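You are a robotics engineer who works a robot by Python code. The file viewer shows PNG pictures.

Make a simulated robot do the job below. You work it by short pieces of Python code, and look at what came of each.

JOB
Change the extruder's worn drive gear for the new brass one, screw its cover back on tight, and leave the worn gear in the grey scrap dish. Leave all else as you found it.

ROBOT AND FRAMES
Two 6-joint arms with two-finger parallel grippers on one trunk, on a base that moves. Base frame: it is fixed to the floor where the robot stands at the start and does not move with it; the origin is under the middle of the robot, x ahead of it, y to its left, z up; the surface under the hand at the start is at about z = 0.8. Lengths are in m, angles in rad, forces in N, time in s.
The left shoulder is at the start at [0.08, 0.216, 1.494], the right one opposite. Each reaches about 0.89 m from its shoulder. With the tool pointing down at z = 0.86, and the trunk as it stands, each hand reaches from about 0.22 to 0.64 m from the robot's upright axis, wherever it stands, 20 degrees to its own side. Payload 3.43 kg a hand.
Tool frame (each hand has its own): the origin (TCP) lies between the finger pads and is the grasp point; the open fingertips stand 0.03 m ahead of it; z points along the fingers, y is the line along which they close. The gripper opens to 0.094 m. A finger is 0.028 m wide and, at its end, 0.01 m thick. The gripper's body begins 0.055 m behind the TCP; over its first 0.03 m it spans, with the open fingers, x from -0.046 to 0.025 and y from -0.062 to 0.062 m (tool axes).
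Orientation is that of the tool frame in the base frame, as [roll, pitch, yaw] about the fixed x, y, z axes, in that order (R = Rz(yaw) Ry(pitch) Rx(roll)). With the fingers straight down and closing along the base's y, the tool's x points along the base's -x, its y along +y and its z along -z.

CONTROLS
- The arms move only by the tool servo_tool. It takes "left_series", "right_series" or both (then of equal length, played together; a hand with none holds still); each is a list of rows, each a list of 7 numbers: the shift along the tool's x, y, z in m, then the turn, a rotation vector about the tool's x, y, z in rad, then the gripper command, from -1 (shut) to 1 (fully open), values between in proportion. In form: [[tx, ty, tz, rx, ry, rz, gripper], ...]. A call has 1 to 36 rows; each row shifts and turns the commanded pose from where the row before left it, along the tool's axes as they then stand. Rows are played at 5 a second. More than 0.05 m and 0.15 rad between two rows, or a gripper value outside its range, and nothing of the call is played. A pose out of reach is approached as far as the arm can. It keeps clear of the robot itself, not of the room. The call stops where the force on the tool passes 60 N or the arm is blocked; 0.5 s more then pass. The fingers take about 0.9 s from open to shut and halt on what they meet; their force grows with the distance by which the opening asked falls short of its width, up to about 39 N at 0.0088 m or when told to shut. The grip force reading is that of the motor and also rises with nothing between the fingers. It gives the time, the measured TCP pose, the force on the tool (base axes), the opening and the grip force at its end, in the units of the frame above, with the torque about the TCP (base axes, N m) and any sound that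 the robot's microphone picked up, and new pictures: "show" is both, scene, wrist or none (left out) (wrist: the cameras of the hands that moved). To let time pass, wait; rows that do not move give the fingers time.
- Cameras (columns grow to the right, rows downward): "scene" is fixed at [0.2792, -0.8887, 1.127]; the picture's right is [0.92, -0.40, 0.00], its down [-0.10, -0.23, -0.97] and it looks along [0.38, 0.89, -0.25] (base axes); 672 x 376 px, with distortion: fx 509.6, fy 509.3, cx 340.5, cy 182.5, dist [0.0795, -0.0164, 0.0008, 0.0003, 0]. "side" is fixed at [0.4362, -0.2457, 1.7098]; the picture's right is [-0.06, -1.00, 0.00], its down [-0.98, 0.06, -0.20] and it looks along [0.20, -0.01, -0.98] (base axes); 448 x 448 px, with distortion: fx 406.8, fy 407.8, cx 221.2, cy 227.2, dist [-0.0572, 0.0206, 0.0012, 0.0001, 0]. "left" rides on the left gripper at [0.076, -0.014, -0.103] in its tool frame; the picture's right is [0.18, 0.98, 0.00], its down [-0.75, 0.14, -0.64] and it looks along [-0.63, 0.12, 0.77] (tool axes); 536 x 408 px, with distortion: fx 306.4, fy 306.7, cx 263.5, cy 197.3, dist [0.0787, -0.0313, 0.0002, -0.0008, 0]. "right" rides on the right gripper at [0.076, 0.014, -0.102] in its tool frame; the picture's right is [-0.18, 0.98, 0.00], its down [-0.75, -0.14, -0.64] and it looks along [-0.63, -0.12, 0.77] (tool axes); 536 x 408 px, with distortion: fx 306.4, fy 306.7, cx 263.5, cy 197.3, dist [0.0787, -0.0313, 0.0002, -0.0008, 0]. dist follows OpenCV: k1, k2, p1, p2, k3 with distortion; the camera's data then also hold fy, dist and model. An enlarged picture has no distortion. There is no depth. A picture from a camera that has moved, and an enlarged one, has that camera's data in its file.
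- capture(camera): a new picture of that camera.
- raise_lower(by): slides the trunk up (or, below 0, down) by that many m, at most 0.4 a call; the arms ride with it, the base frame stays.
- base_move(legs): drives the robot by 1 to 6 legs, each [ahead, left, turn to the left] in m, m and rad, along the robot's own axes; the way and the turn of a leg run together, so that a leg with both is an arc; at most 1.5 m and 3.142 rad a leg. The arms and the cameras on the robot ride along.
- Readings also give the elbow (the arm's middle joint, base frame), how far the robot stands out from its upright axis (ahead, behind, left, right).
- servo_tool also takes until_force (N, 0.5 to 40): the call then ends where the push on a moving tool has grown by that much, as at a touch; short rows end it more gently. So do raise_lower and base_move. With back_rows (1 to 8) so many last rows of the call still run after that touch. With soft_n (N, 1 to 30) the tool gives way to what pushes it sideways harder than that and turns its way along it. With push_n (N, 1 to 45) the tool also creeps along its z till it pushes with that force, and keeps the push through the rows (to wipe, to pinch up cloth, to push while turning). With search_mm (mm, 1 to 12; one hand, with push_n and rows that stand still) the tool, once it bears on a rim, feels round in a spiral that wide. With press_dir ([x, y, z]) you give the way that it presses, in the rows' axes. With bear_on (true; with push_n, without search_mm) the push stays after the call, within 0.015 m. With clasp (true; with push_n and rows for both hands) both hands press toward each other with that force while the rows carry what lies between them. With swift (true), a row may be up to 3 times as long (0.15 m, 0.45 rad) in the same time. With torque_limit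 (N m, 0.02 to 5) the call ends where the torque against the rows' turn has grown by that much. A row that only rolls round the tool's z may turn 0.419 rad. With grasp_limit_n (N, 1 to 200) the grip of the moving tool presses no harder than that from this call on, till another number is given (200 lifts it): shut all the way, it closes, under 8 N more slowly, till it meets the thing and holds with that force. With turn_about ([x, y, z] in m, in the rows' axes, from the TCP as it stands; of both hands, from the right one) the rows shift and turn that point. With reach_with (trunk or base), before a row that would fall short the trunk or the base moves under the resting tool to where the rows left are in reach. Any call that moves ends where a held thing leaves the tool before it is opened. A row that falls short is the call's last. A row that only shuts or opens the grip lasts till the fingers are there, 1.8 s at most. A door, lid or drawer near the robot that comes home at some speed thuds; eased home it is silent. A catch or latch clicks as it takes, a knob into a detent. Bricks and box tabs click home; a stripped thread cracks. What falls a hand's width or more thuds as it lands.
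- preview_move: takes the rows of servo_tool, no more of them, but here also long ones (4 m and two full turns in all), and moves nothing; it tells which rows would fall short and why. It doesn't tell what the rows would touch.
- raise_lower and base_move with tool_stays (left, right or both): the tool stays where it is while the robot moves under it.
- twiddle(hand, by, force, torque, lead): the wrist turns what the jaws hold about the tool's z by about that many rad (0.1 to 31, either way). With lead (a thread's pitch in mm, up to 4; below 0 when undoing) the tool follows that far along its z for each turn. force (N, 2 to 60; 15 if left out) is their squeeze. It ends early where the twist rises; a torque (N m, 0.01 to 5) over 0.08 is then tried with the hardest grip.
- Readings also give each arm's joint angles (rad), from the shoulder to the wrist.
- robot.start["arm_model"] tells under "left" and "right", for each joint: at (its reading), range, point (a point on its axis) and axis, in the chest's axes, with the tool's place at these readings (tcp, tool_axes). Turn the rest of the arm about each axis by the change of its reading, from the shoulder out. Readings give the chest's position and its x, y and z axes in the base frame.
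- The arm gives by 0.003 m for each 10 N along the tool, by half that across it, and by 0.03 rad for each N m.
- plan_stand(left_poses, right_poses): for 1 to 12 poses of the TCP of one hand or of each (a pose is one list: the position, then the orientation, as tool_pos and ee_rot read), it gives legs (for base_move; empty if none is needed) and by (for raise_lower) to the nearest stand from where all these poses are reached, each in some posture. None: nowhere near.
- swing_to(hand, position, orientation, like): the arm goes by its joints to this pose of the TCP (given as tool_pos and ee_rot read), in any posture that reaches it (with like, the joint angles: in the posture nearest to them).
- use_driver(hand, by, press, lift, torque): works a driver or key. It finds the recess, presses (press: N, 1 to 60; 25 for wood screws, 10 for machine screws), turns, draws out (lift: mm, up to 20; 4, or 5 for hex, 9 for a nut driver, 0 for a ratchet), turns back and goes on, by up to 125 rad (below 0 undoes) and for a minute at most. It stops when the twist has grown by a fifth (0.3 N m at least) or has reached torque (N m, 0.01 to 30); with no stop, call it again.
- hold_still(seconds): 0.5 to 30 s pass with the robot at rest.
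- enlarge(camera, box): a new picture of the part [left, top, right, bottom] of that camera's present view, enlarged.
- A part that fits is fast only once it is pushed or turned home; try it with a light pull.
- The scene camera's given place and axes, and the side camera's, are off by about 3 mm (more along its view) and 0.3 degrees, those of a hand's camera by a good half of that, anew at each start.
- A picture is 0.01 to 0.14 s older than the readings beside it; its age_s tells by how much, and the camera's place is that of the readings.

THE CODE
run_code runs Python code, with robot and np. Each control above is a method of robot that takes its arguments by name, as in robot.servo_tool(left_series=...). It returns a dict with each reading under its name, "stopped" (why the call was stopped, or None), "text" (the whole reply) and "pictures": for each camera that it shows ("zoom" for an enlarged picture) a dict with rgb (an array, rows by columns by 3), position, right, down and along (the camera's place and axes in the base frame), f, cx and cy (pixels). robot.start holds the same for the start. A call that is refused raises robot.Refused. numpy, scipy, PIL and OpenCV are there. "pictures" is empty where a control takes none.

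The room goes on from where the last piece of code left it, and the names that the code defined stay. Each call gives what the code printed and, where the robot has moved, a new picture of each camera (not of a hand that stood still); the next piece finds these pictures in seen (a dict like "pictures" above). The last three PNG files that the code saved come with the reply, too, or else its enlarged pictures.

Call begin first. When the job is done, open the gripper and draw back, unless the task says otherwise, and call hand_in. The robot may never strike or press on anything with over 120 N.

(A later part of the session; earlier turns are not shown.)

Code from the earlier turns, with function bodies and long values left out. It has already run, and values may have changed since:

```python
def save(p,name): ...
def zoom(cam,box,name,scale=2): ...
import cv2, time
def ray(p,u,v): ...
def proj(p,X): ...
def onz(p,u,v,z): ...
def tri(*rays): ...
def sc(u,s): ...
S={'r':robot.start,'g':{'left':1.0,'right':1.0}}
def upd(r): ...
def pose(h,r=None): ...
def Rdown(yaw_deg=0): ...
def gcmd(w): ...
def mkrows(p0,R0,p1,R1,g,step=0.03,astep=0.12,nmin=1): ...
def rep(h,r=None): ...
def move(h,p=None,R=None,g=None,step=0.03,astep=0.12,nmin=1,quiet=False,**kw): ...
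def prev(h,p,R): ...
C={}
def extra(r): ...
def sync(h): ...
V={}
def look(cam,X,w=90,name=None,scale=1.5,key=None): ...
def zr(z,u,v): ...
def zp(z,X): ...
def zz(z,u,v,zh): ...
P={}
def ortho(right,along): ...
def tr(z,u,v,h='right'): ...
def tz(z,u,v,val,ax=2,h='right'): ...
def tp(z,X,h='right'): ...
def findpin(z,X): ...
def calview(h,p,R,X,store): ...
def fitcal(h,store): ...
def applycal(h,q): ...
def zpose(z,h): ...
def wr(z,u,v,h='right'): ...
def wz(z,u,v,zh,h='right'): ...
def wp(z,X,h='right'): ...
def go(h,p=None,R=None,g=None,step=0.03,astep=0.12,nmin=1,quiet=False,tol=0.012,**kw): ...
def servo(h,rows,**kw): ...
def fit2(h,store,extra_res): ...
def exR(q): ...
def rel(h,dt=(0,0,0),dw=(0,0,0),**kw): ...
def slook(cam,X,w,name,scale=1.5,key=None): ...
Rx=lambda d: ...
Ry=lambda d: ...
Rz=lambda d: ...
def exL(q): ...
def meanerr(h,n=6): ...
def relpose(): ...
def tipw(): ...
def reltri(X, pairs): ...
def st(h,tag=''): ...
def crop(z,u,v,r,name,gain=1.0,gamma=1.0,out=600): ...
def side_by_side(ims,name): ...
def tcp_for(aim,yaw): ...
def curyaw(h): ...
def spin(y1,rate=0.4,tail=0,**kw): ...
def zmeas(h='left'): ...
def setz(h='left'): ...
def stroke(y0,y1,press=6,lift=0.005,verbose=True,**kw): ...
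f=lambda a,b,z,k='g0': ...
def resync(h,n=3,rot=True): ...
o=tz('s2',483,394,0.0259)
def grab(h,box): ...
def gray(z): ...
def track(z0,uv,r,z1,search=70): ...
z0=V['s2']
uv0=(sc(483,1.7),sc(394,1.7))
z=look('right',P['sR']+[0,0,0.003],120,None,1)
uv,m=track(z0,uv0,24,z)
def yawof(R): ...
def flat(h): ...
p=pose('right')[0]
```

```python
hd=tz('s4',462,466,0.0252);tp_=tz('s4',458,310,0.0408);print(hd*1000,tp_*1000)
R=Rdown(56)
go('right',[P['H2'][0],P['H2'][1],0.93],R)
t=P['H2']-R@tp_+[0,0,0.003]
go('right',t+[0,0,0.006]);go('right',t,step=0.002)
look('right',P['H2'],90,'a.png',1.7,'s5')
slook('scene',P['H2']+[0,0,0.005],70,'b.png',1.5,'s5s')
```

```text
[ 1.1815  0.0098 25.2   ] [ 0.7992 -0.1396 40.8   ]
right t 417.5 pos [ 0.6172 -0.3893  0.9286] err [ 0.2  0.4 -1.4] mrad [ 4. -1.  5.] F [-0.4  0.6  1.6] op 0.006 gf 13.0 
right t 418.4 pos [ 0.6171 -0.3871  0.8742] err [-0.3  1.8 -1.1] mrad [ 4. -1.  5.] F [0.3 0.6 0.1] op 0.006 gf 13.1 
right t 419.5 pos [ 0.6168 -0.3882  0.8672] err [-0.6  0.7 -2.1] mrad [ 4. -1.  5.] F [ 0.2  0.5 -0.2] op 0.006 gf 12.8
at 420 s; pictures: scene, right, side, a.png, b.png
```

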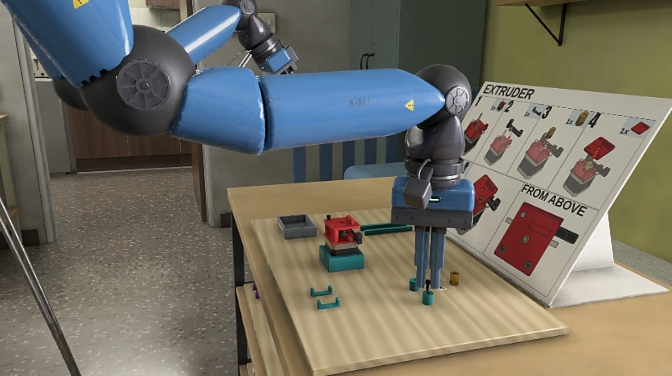

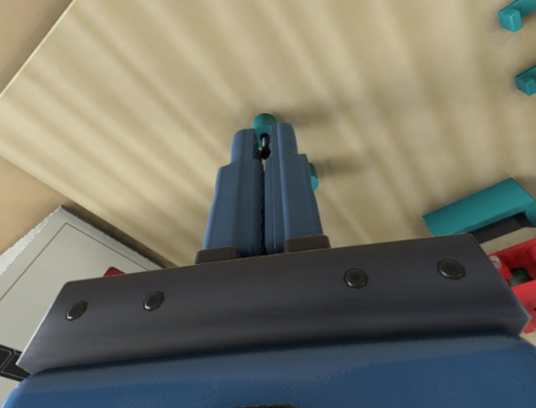

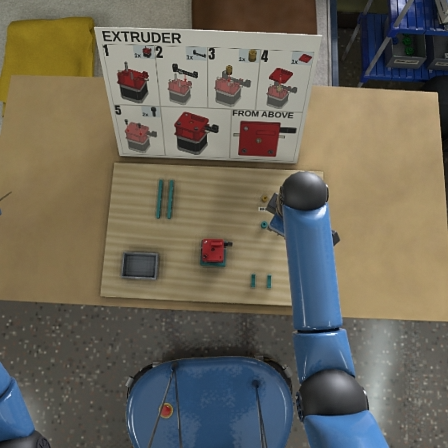

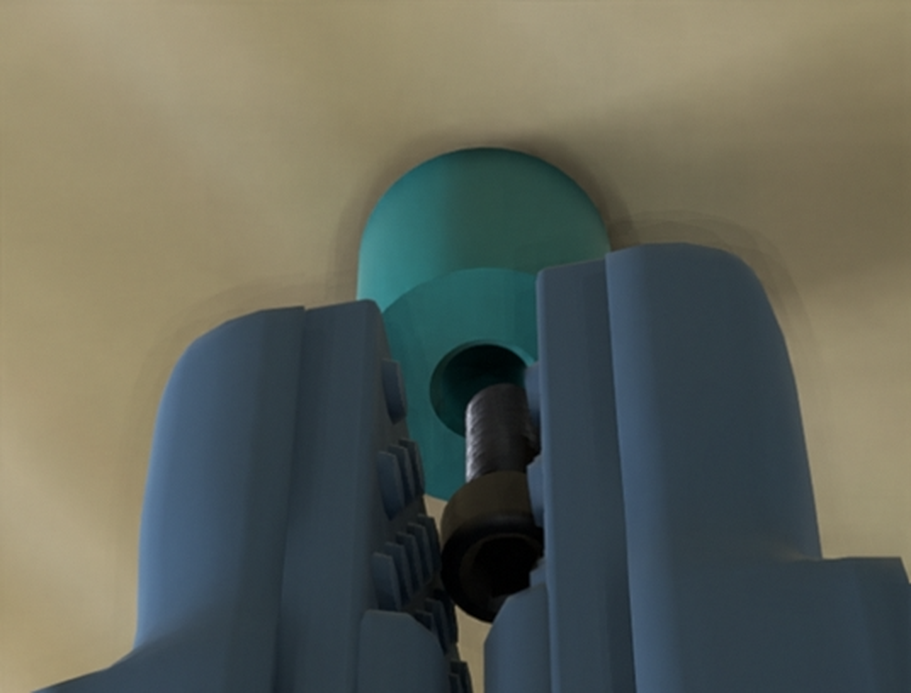

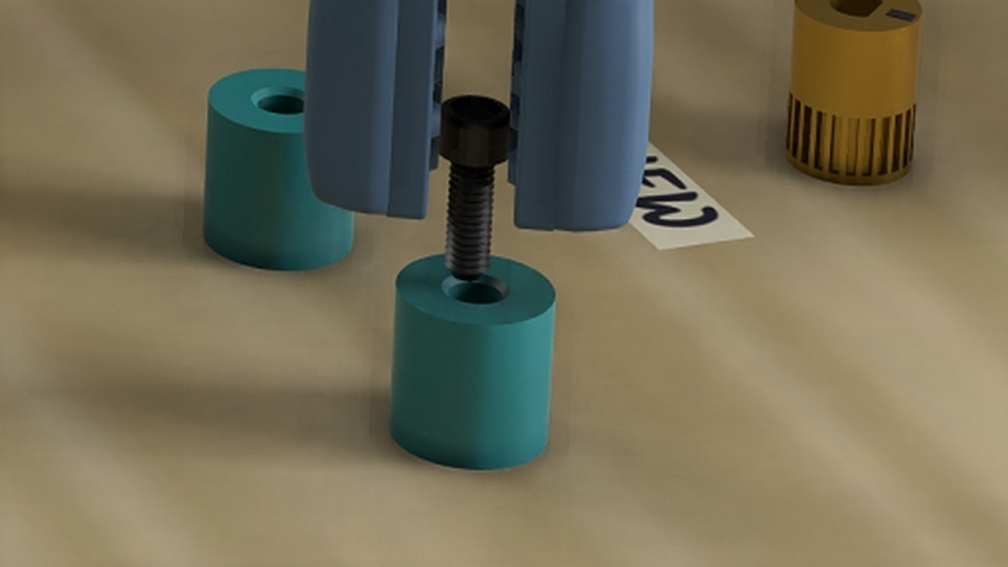

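```python
off,res=reltri(P['H2'],[(wr('s5',484,390),wr('s5',498,410)),(zr('s5s',475,289),zr('s5s',467,273))]);print(off*1000,res*1000)
rel('right',dw=[-off[0],-off[1],0],nmin=3)
slook('scene',P['H2']+[0,0,0.005],70,'a.png',1.5,'s6s')
rel('right',dw=[0,0,-0.006],step=0.0007,until_force=2.5)
slook('scene',P['H2']+[0,0,0.005],70,'b.png',1.5,'s7s')
```

```text
[-0.231   0.8818  1.1829] [0.074 0.074]
right t 420.3 pos [ 0.618  -0.3882  0.8668] err [ 0.4  1.6 -2.5] mrad [ 4. -1.  5.] F [-0.1 -0.3 -0.4] op 0.006 gf 12.9 
right t 422.4 pos [ 0.6178 -0.3895  0.8615] err [ 0.2  0.3 -1.8] mrad [ 4. -1.  5.] F [0.4 0.4 0. ] op 0.006 gf 13.4
at 422 s; pictures: scene, right, side, a.png, b.png
```

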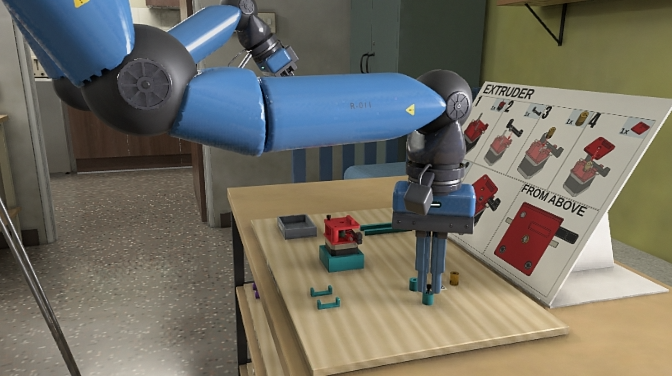

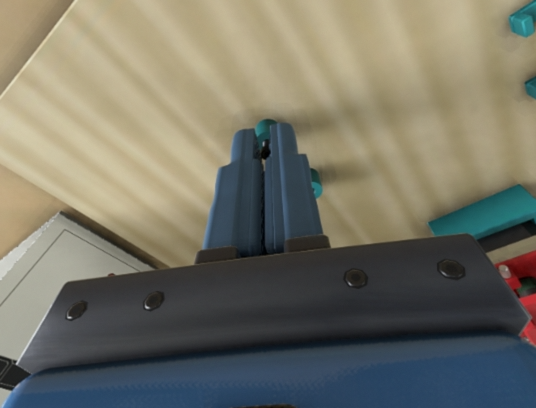

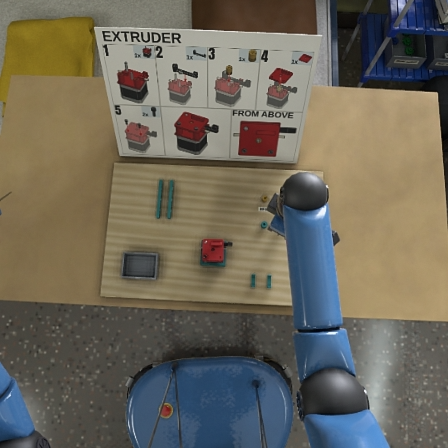

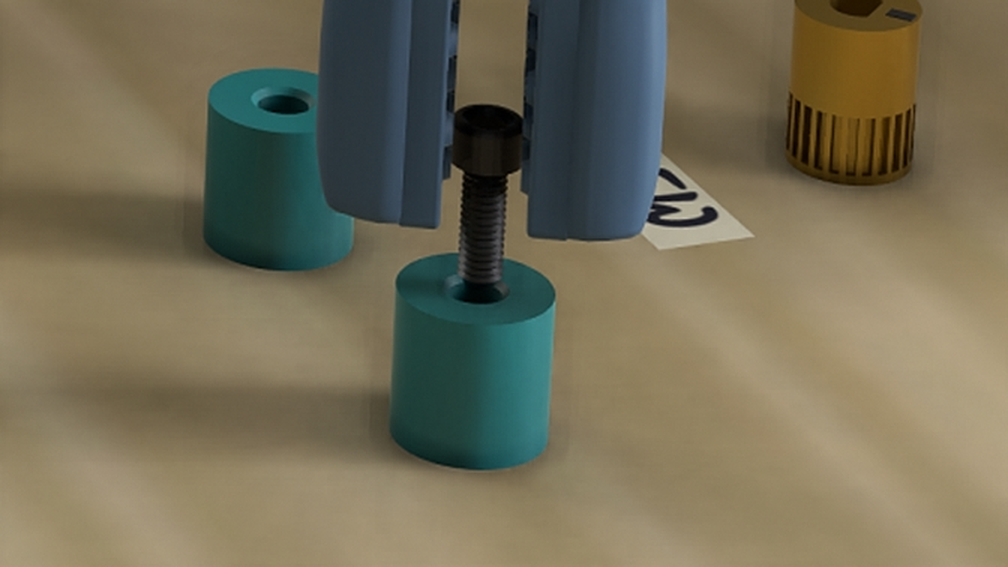

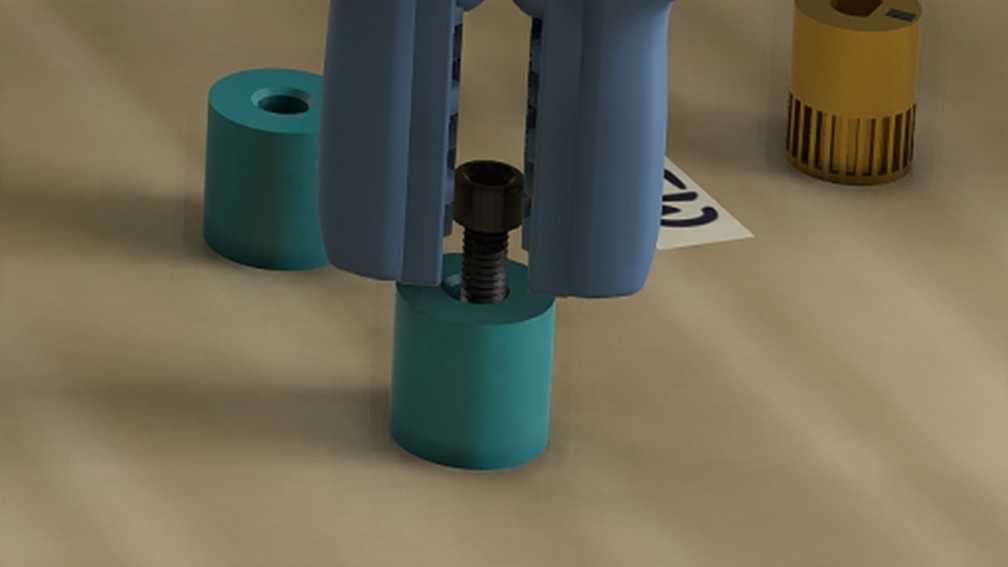

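```python
rel('right',dt=[0,0.0005,0],nmin=2,quiet=True)
rel('right',dw=[0,0,-0.007],step=0.0007,until_force=2.5)
rel('right',dw=[0,0,0.0005],quiet=True)
slook('scene',P['H2']+[0,0,0.005],70,'a.png',1.5,'s8s')
go('right',g=gcmd(0.014),nmin=5)
PUT={'H2':[C['right'][0].copy(),C['right'][1].copy()]}
rel('right',dw=[0,0,0.015],step=0.004,quiet=True)
rel('right',dw=[0,0,0.06],quiet=True)
slook('scene',P['H2']+[0,0,0.005],70,'b.png',1.5,'s9s')
go('right',[P['sL'][0],P['sL'][1],0.93],Rdown(0))
go('right',[P['sL'][0],P['sL'][1],0.917],step=0.003)
look('right',P['sL']+[0,0,0.003],120,'c.png',1.7,'s10')
```

```text
right t 425.9 pos [ 0.617  -0.3886  0.855 ] err [-0.2  0.9 -1.3] mrad [ 4. -1.  5.] F [-0.9 -0.2  0.9] op 0.006 gf 13.4 stopped in row 11 (right hand): the force on the tool changed by as much as was asked; the commanded pose now lies on the row's line, as far along as the tool got
right t 427.8 pos [ 0.6166 -0.3889  0.8565] err [-0.6  0.6  1. ] mrad [ 4. -1.  5.] F [ 0.  -0.3  0. ] op 0.0139 gf 0.1 
right t 432.2 pos [ 0.551  -0.2153  0.9311] err [1.1 1.  1.1] mrad [ 3. -2.  4.] F [ 0.   0.4 -0.9] op 0.0139 gf 0.1 
right t 433.5 pos [ 0.549  -0.2167  0.9173] err [-0.9 -0.4  0.3] mrad [1. 2. 9.] F [-0.5 -0.2 -0.2] op 0.0139 gf 0.0
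at 434 s; pictures: scene, right, side, a.png, b.png, c.png
```

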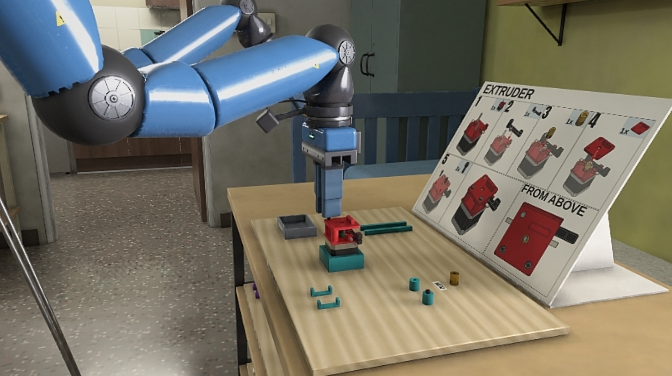

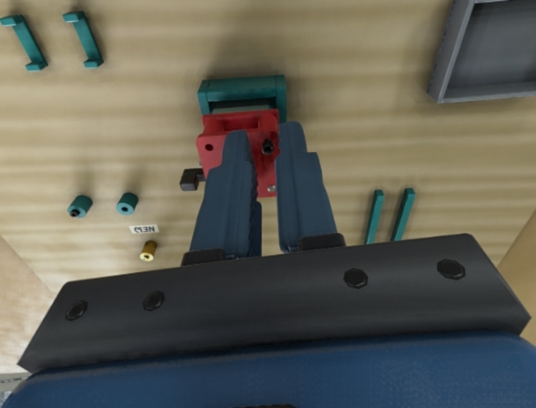

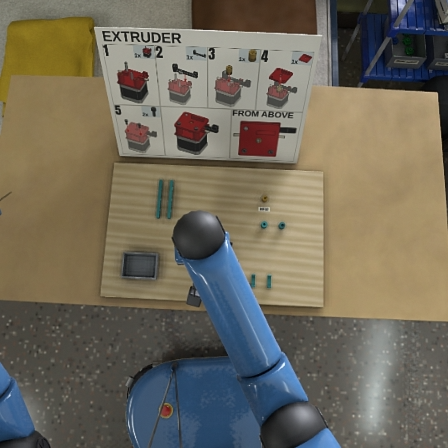

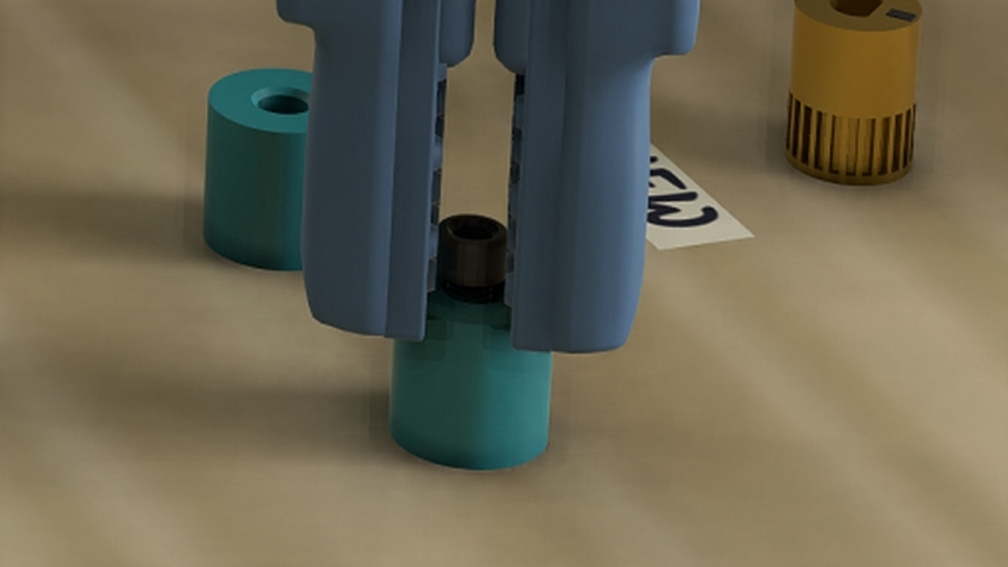

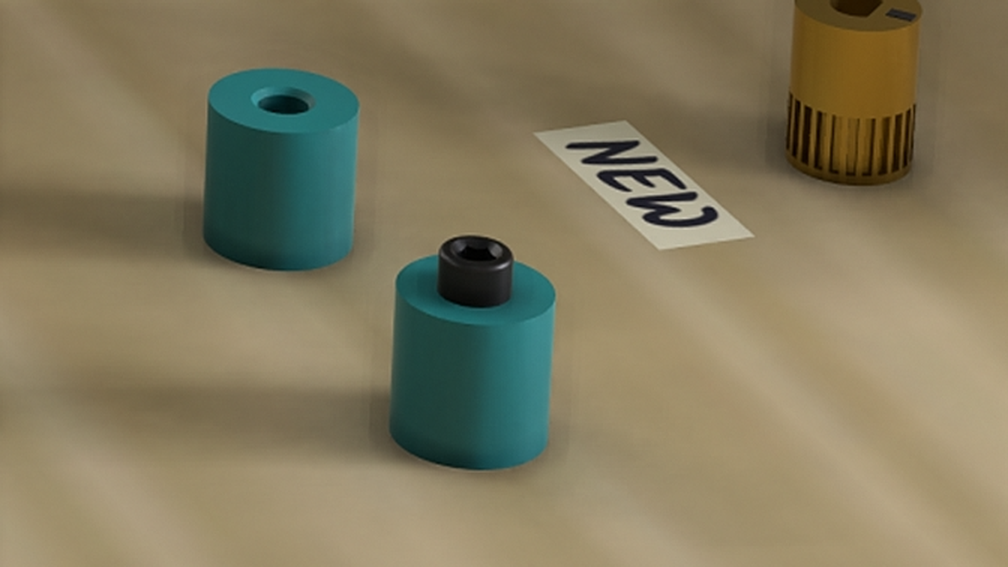

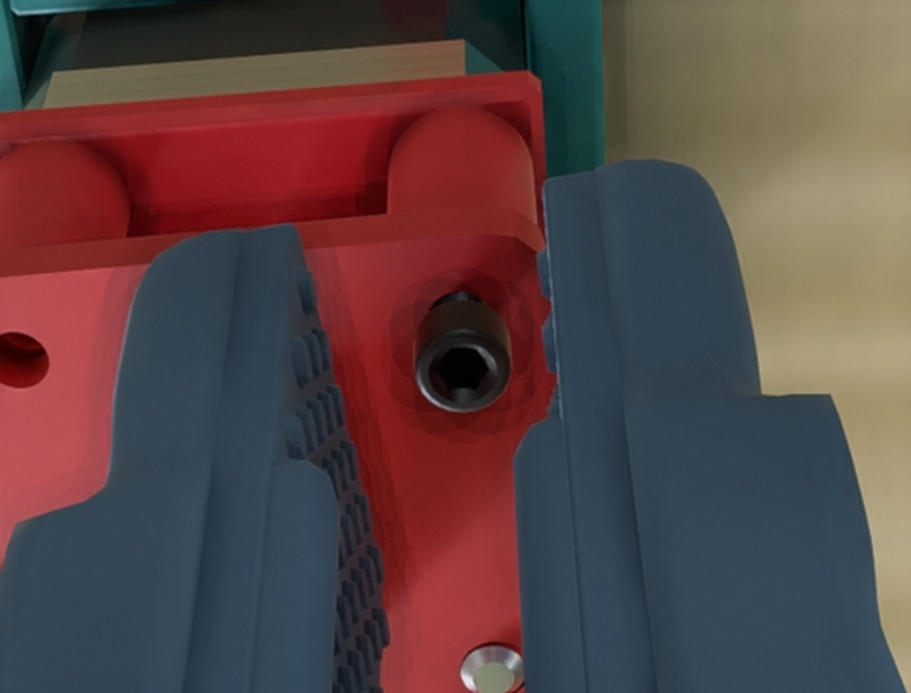

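```python
def ztool(z,zw,h='right'): return zpose(z,h)[0][2]-zw
zt=ztool(V['s10'],0.8843);o=tz('s10',462,371,zt);print(zt,o*1000)
rel('right',dt=[o[0],o[1],0],nmin=2)
rel('right',dw=[0,0,-0.0073],step=0.002,until_force=3)
z0=V['s10'];uv0=(sc(462,1.7),sc(371,1.7))
for i in range(3):
    z=look('right',P['sL']+[0,0,0.003],120,None,1)
    uv,m=track(z0,uv0,24,z);o=tz(z,*uv,ztool(z,0.8843));print(uv,m,o*1000)
    if np.hypot(*o[:2])<0.0006 or m<0.5: break
    rel('right',dt=[o[0]*0.7,o[1]*0.7,0],nmin=2)
if m>0.5:
    r=upd(robot.twiddle(hand='right',by=-20,force=12,lead=-0.6)); st('right')
slook('scene',P['sL']+[0,0,0.004],80,'b.png',1.5,'s11s')
look('right',P['sL']+[0,0,0.005],120,'a.png',1.7,'s11')
```

```text
0.03297878278932631 [-0.5252  0.3804 32.9788]
right t 434.0 pos [ 0.549  -0.2168  0.9175] err [-1.4 -0.9  0.5] mrad [1. 0. 9.] F [0.4 1.2 0.6] op 0.0139 gf 0.0 
right t 435.1 pos [ 0.5499 -0.2151  0.9108] err [-0.5  0.8  1.1] mrad [1. 2. 9.] F [0.3 0.1 0.5] op 0.0139 gf 0.0 
[269.5106 231.3879] 0.5663251876831055 [ 0.0584  0.1875 26.5348]
 t 443.5 p [ 0.5489 -0.215   0.9148] yaw 170.3 lean [-0. -1.] F [-0.5  0.4 -0.3] T [0.01 0.02 0.  ] j7 -2.574 op 0.006 gf 13.6 | fingers rolled: -2.967 | strokes: 2 | stopped: it has come off its thread and is still held
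at 444 s; pictures: scene, right, side, b.png, a.png
```

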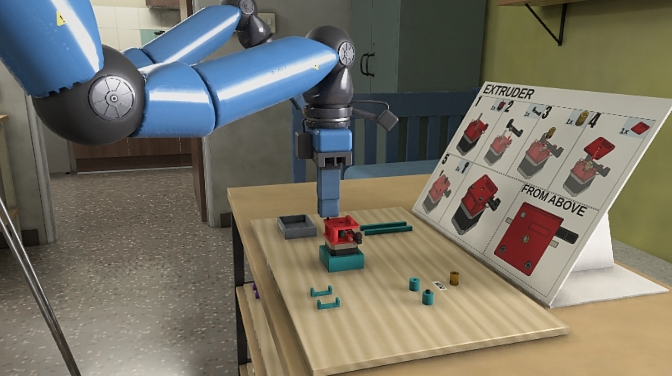

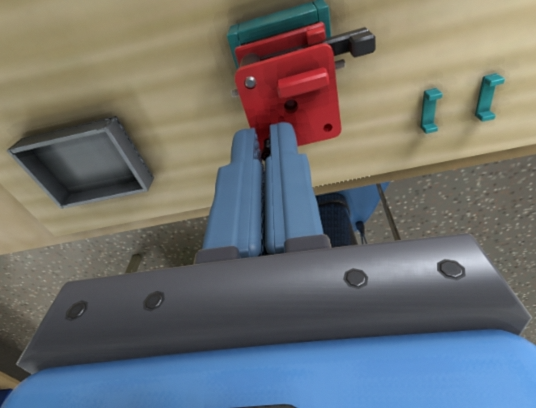

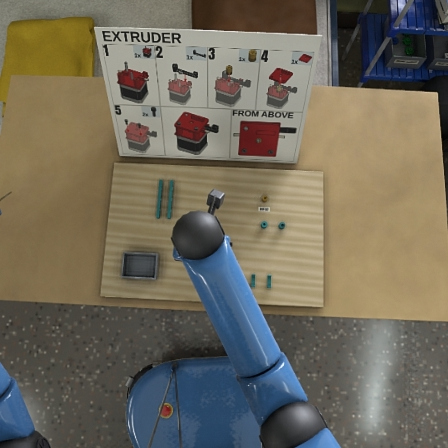

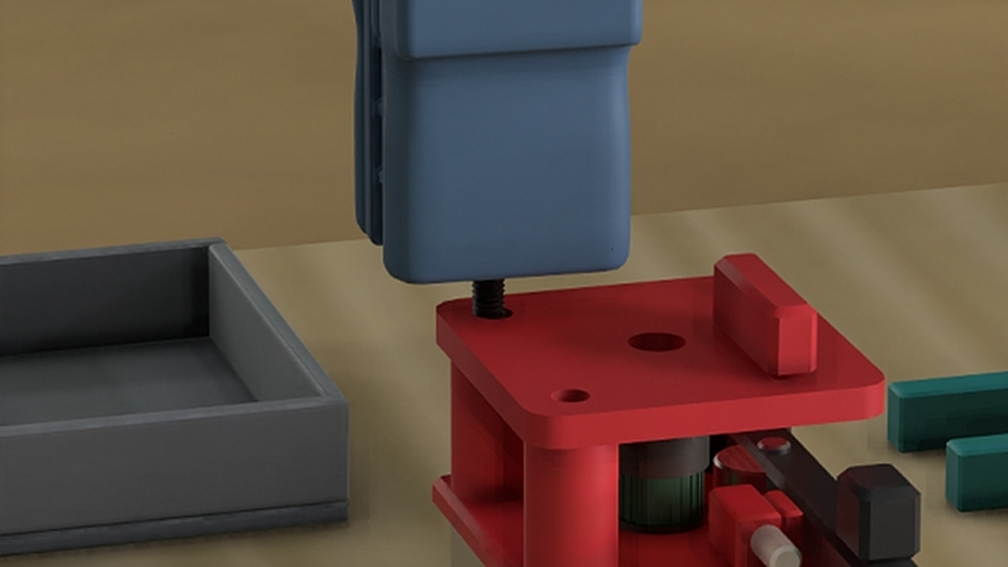

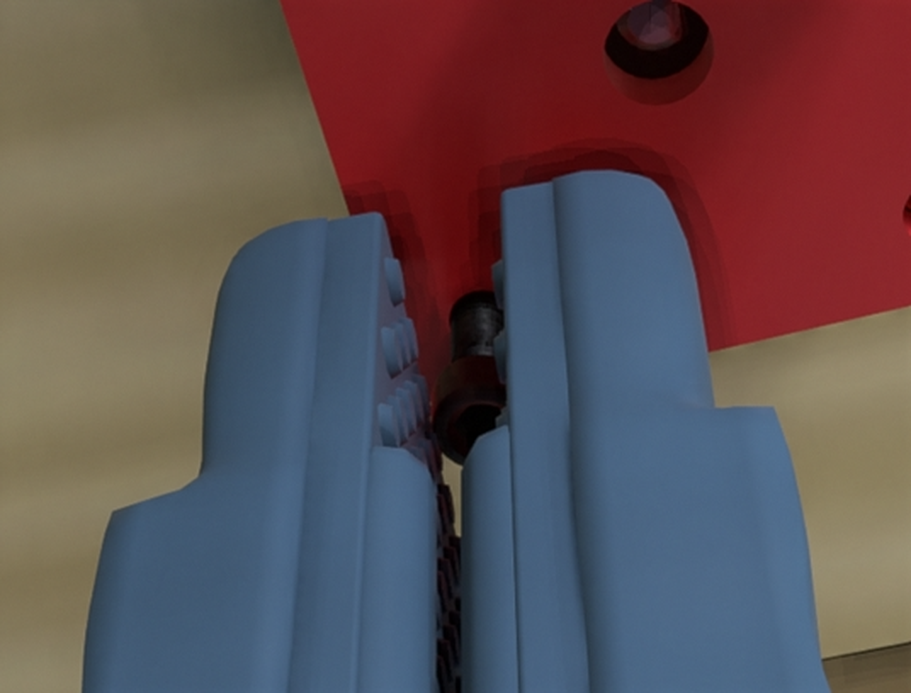

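```python
flat('right'); S['g']['right']=-1
rel('right',dw=[0,0,0.018],step=0.002,grasp_limit_n=15)
go('right',C['right'][0]+[0,0,0.005],Rdown(56),astep=0.15)
R=Rdown(56)
P['H1'][2]=P['H2'][2]=0.825
go('right',[P['H1'][0],P['H1'][1],0.93],R)
t=P['H1']-R@np.array([0,0,0.0408])+[0,0,0.004]
go('right',t+[0,0,0.006]);go('right',t,step=0.002)
look('right',P['H1'],90,'a.png',1.7,'s12')
slook('scene',P['H1']+[0,0,0.005],70,'b.png',1.5,'s12s')
```

```text
right t 446.0 pos [ 0.549  -0.2149  0.9346] err [0.1 0.1 1.8] mrad [-1.  0. -0.] F [ 1.   0.5 -0.6] op 0.006 gf 12.7 
right t 449.1 pos [ 0.5494 -0.2156  0.9385] err [ 0.5 -0.6  0.7] mrad [-3. -1. -4.] F [ 0.2 -0.2  0.7] op 0.006 gf 13.1 
right t 450.9 pos [ 0.6224 -0.3529  0.9324] err [ 1.1 -2.1  2.4] mrad [-4. -2.  0.] F [ 0.   0.1 -0.1] op 0.006 gf 12.8 
right t 451.8 pos [ 0.621  -0.35    0.8786] err [-0.3  0.8  2.8] mrad [-4. -2.  0.] F [ 0.   0.4 -0.1] op 0.006 gf 13.3 
right t 452.9 pos [ 0.6226 -0.3509  0.8735] err [ 1.3 -0.1  3.7] mrad [-4. -2.  0.] F [-0.2 -0.1  0.5] op 0.006 gf 13.2
at 453 s; pictures: scene, right, side, a.png, b.png
```

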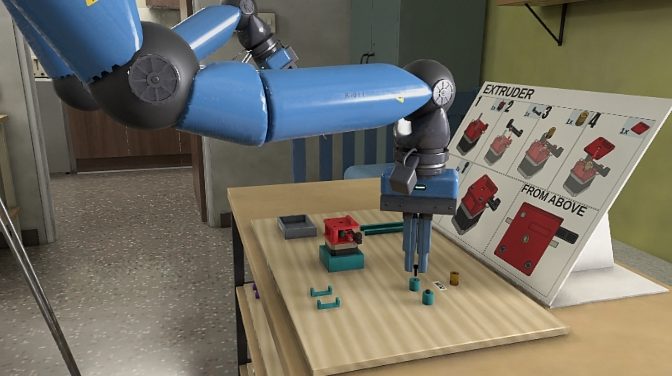

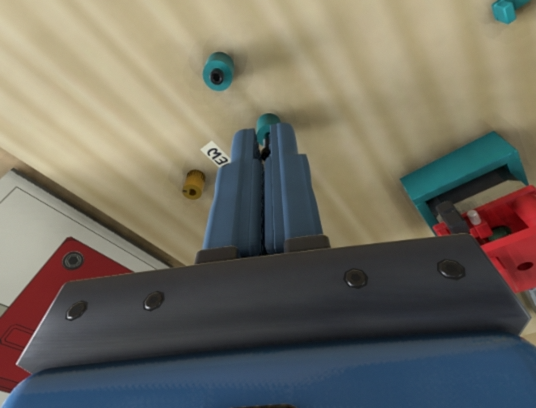

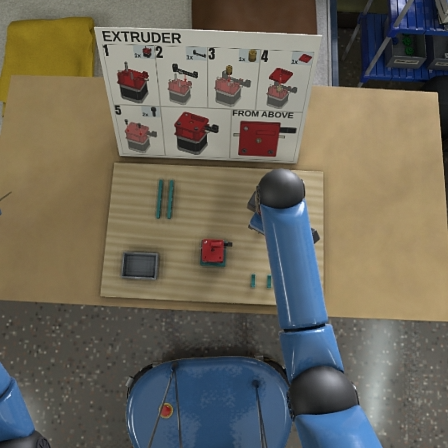

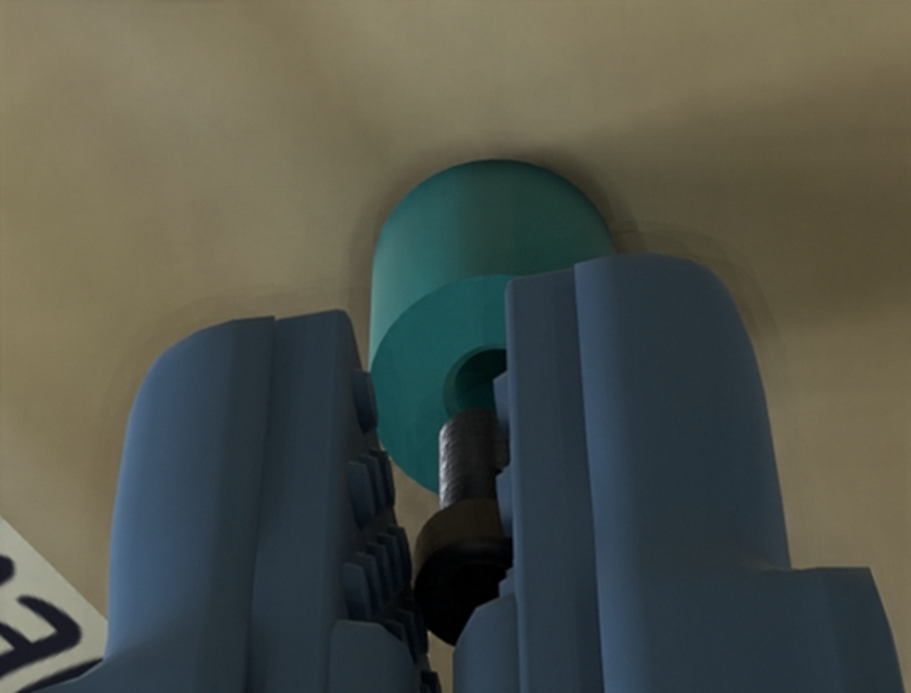

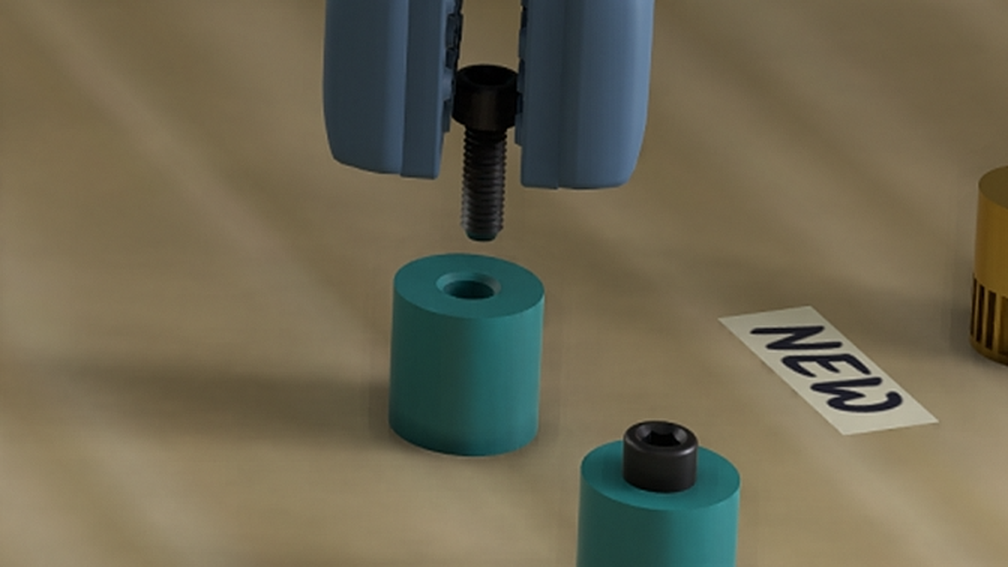

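```python
off,res=reltri(P['H1'],[(wr('s12',496,393),wr('s12',472,437)),(zr('s12s',469,285),zr('s12s',482,234))]);print(off*1000,res*1000)
rel('right',dw=[-off[0],-off[1],-0.003],nmin=4,until_force=2.5)
look('right',P['H1'],90,'a.png',1.7,'s13')
slook('scene',P['H1']+[0,0,0.005],70,'b.png',1.5,'s13s')
```

```text
[ 0.5168 -1.2243  5.5734] [0.0851 0.0851]
right t 453.9 pos [ 0.6212 -0.3503  0.8679] err [ 0.4 -0.7  1.1] mrad [-3. -0.  0.] F [0.4 0.4 0.1] op 0.006 gf 12.7
at 454 s; pictures: scene, right, side, a.png, b.png
```

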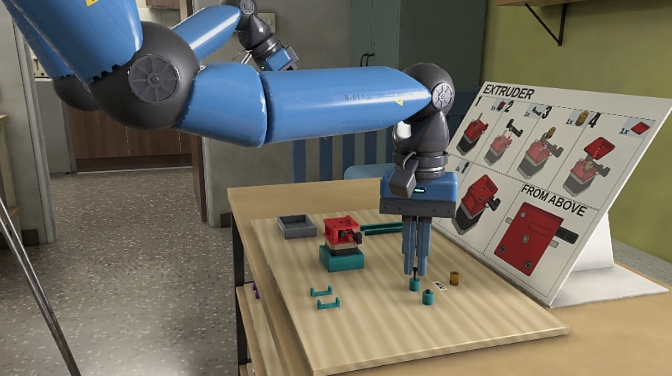

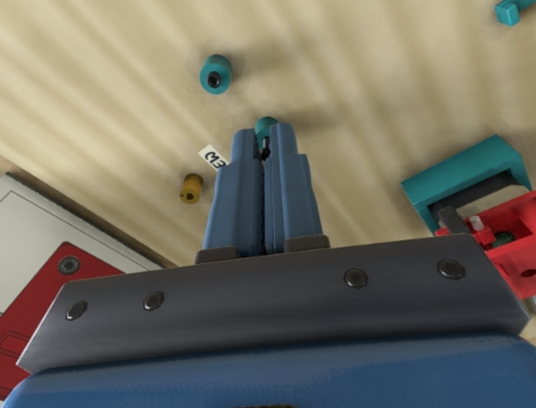

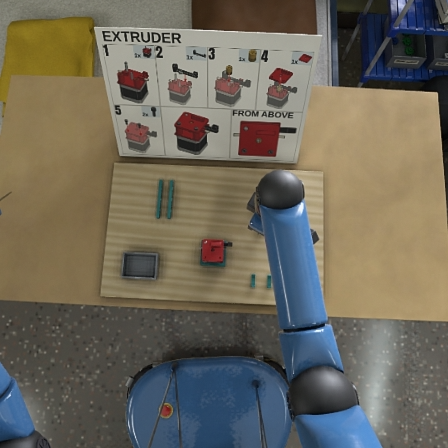

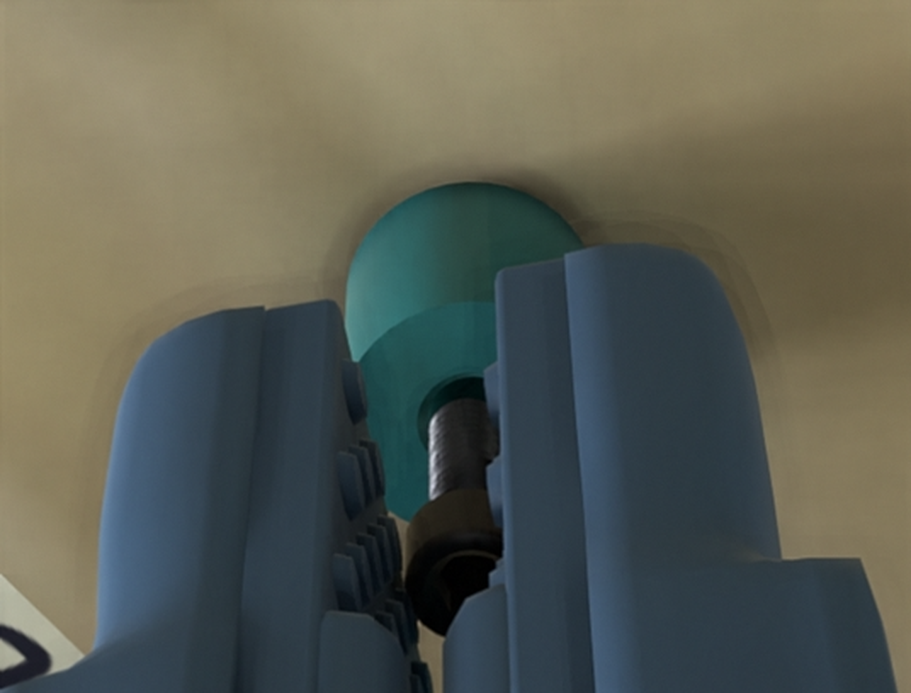

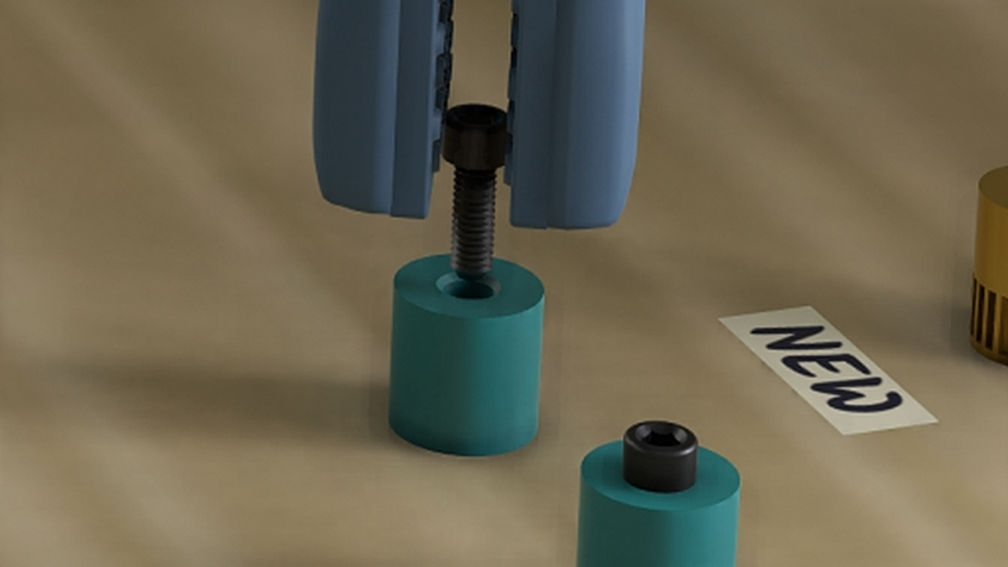

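```python
off,res=reltri(P['H1'],[(wr('s13',471,421),wr('s13',461,425)),(zr('s13s',469,285),zr('s13s',472,273))]);print(off*1000,res*1000)
rel('right',dw=[0,0,-0.015],step=0.0007,until_force=2.5)
slook('scene',P['H1']+[0,0,0.005],70,'b.png',1.5,'s14s')
```

```text
[-0.1503 -0.8105  1.5961] [0.074 0.074]
right t 458.9 pos [ 0.6223 -0.3499  0.8561] err [ 1.5 -0.3  4.3] mrad [-4. -2.  0.] F [-0.4  0.4  0.4] op 0.006 gf 13.3 stopped in row 22 (right hand): the force on the tool changed by as much as was asked; the commanded pose now lies on the row's line, as far along as the tool got
at 459 s; pictures: scene, right, side, b.png
```

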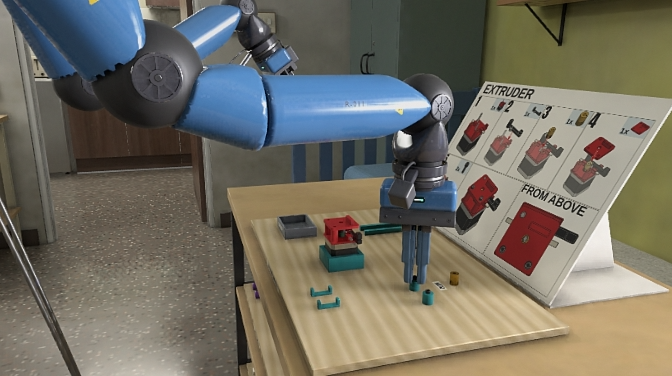

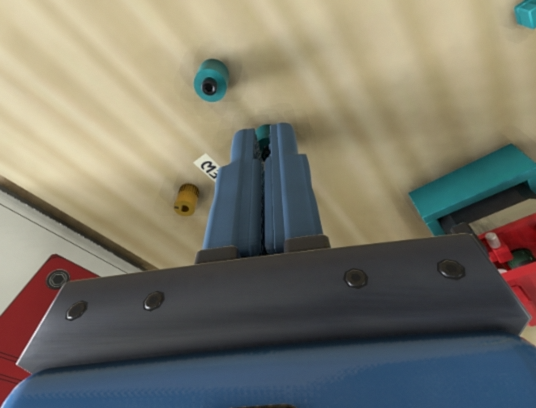

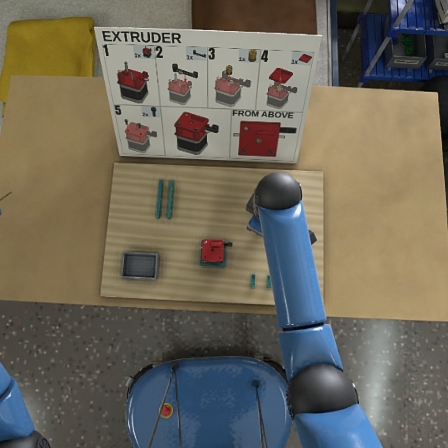

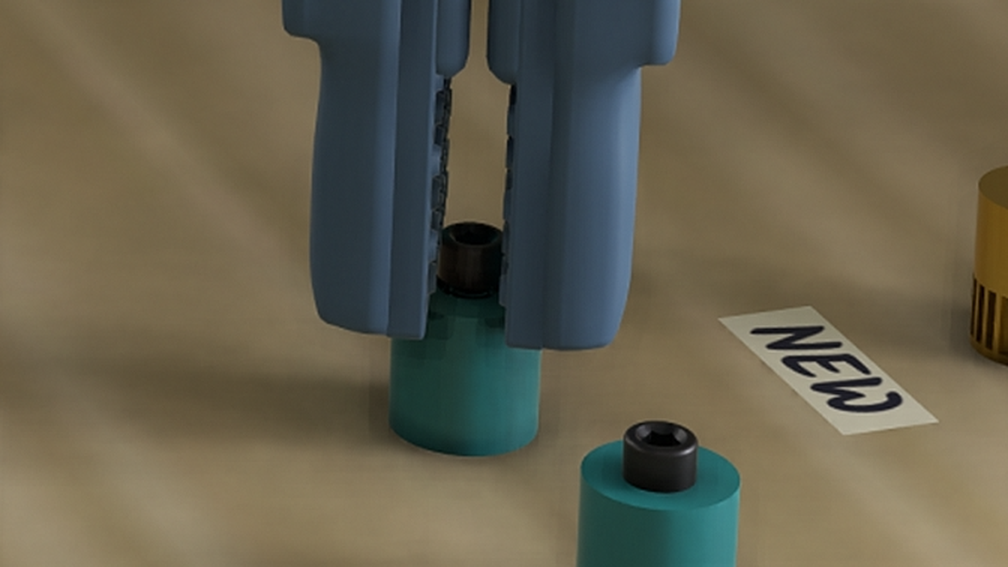

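```python
go('right',g=gcmd(0.014),nmin=5)
rel('right',dw=[0,0,0.015],step=0.004,quiet=True)
rel('right',dw=[0,0,0.06],quiet=True)
slook('scene',P['H1']+[0,0,0.005],70,'b.png',1.5,'s15s')
RIB=np.array([0.574,-0.2415,0.884])
go('right',[0.59,-0.30,0.935],Rdown(0),g=gcmd(0.04),quiet=True)
go('right',[RIB[0],RIB[1],0.93],Rdown(-96))
go('right',[RIB[0],RIB[1],0.922],step=0.003)
look('right',P['hole'],170,'a.png',1.7,'c1')
```

```text
right t 460.2 pos [ 0.6226 -0.3494  0.8566] err [1.8 0.2 0.5] mrad [-4.  1.  1.] F [-0.6  1.2 -0.7] op 0.0142 gf 0.0 
right t 467.7 pos [ 0.5745 -0.2414  0.9296] err [ 0.5  0.1 -0.4] mrad [ 2. -1. -7.] F [-0.9 -0.1  0.4] op 0.0402 gf 0.1 
right t 468.5 pos [ 0.5742 -0.242   0.9208] err [ 0.2 -0.5 -1.2] mrad [ 2.  1. -4.] F [-0.2 -0.1  0.4] op 0.0402 gf 0.2
at 469 s; pictures: scene, right, side, b.png, a.png
```

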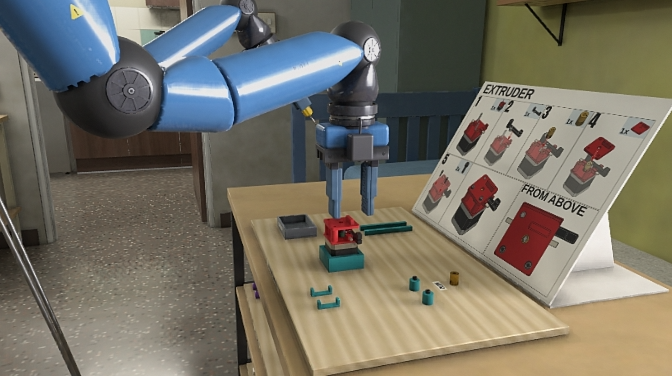

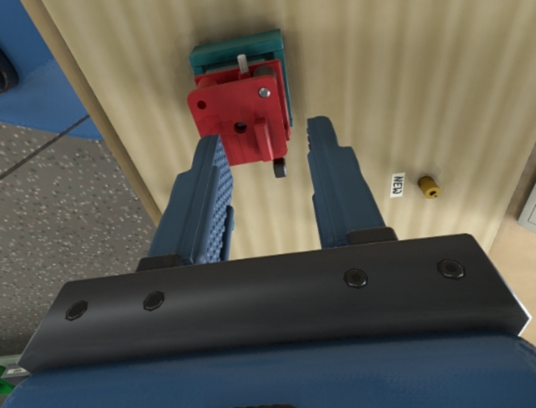

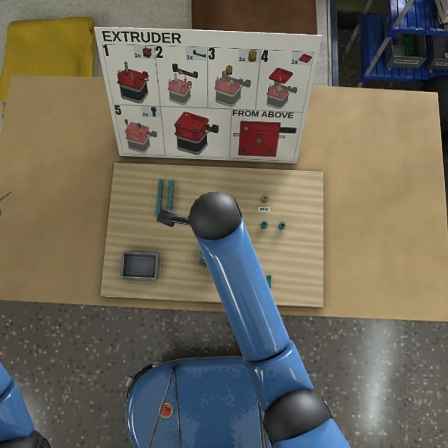

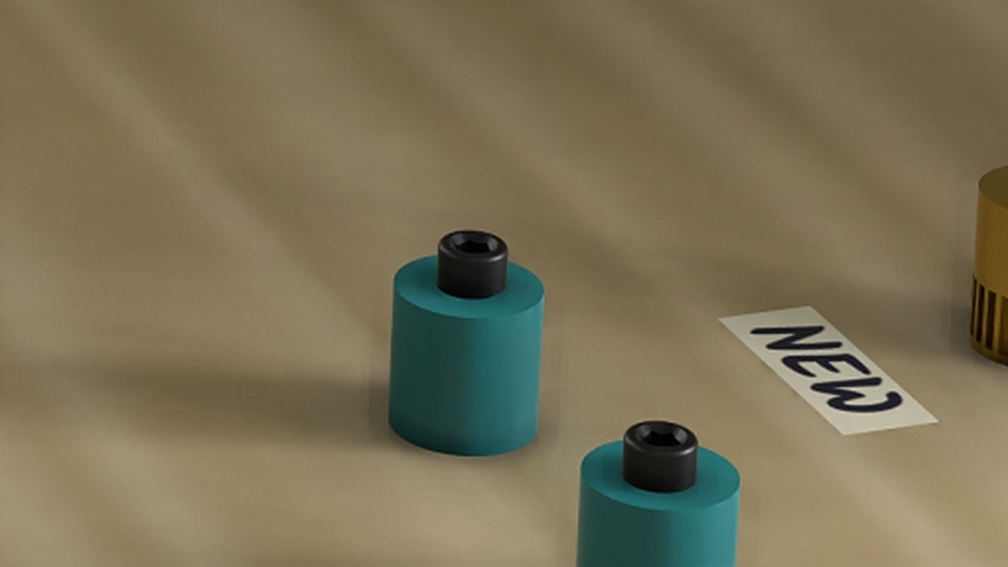

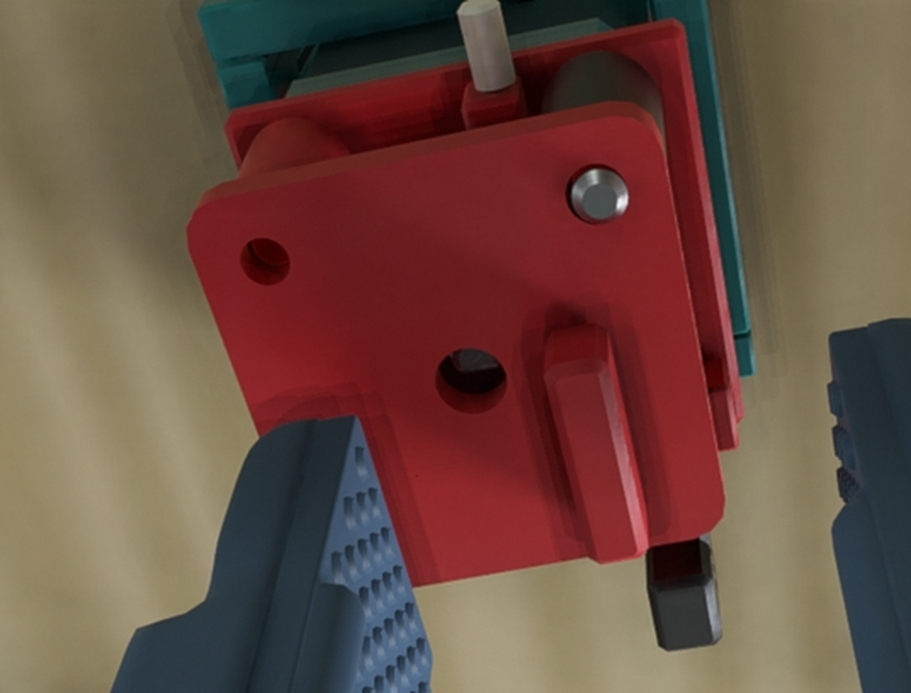

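```python
z=V['c1'];zt=ztool(z,0.8775)
a=tz(z,578,376,zt-0.007);b=tz(z,617,560,zt-0.007);print('rib',a*1000,b*1000,np.degrees(np.arctan2((a-b)[1],(a-b)[0])))
hL=tz(z,265,262,zt);hC=tz(z,472,380,zt);hP=tz(z,597,195,zt);print(hL*1000,hC*1000,hP*1000,np.linalg.norm(hP-hL)*1000,np.degrees(np.arctan2(-(hP-hL)[0],(hP-hL)[1])))
e1=tz(z,665,165,zt);e2=tz(z,722,500,zt);print('edge',np.degrees(np.arctan2((e1-e2)[1],(e1-e2)[0])))
print('rib base',tz(z,575,327,zt)*1000)
```

```text
rib [10.2023 -1.4875 36.5715] [-9.8023 -1.4758 36.5715] -0.03323119825080368
[ 22.9945 -27.922   43.5715] [  8.1757 -12.198   43.5715] [23.5355  2.7418 43.5715] 30.66855248975091 -1.0107901442309288
edge -0.5418530403735295
rib base [11.6713 -1.5459 43.5715]
at 469 s; pictures: none, as the robot has not moved
```

```python
go('right',C['right'][0]+C['right'][1]@np.array([0.0002,-0.0015,0]),Rdown(-95.5),g=gcmd(0.016),nmin=4)
rel('right',dw=[0,0,-0.012],step=0.0015,until_force=2.5)
look('right',P['hole'],170,'a.png',1.7,'c2')
slook('scene',P['hole']+[0,0,0.0],80,'b.png',1.5,'c2s')
```

```text
right t 469.8 pos [ 0.5731 -0.2413  0.9197] err [ 0.6 -0.2 -2.3] mrad [ 3.  2. -6.] F [ 0.7 -0.4  0.5] op 0.0199 gf 0.0 
right t 471.9 pos [ 0.5716 -0.2422  0.9082] err [-0.9 -1.1 -1.8] mrad [ 1.  2. -6.] F [-1.   0.6  0.5] op 0.0161 gf 0.0
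at 472 s; pictures: scene, right, side, a.png, b.png
```

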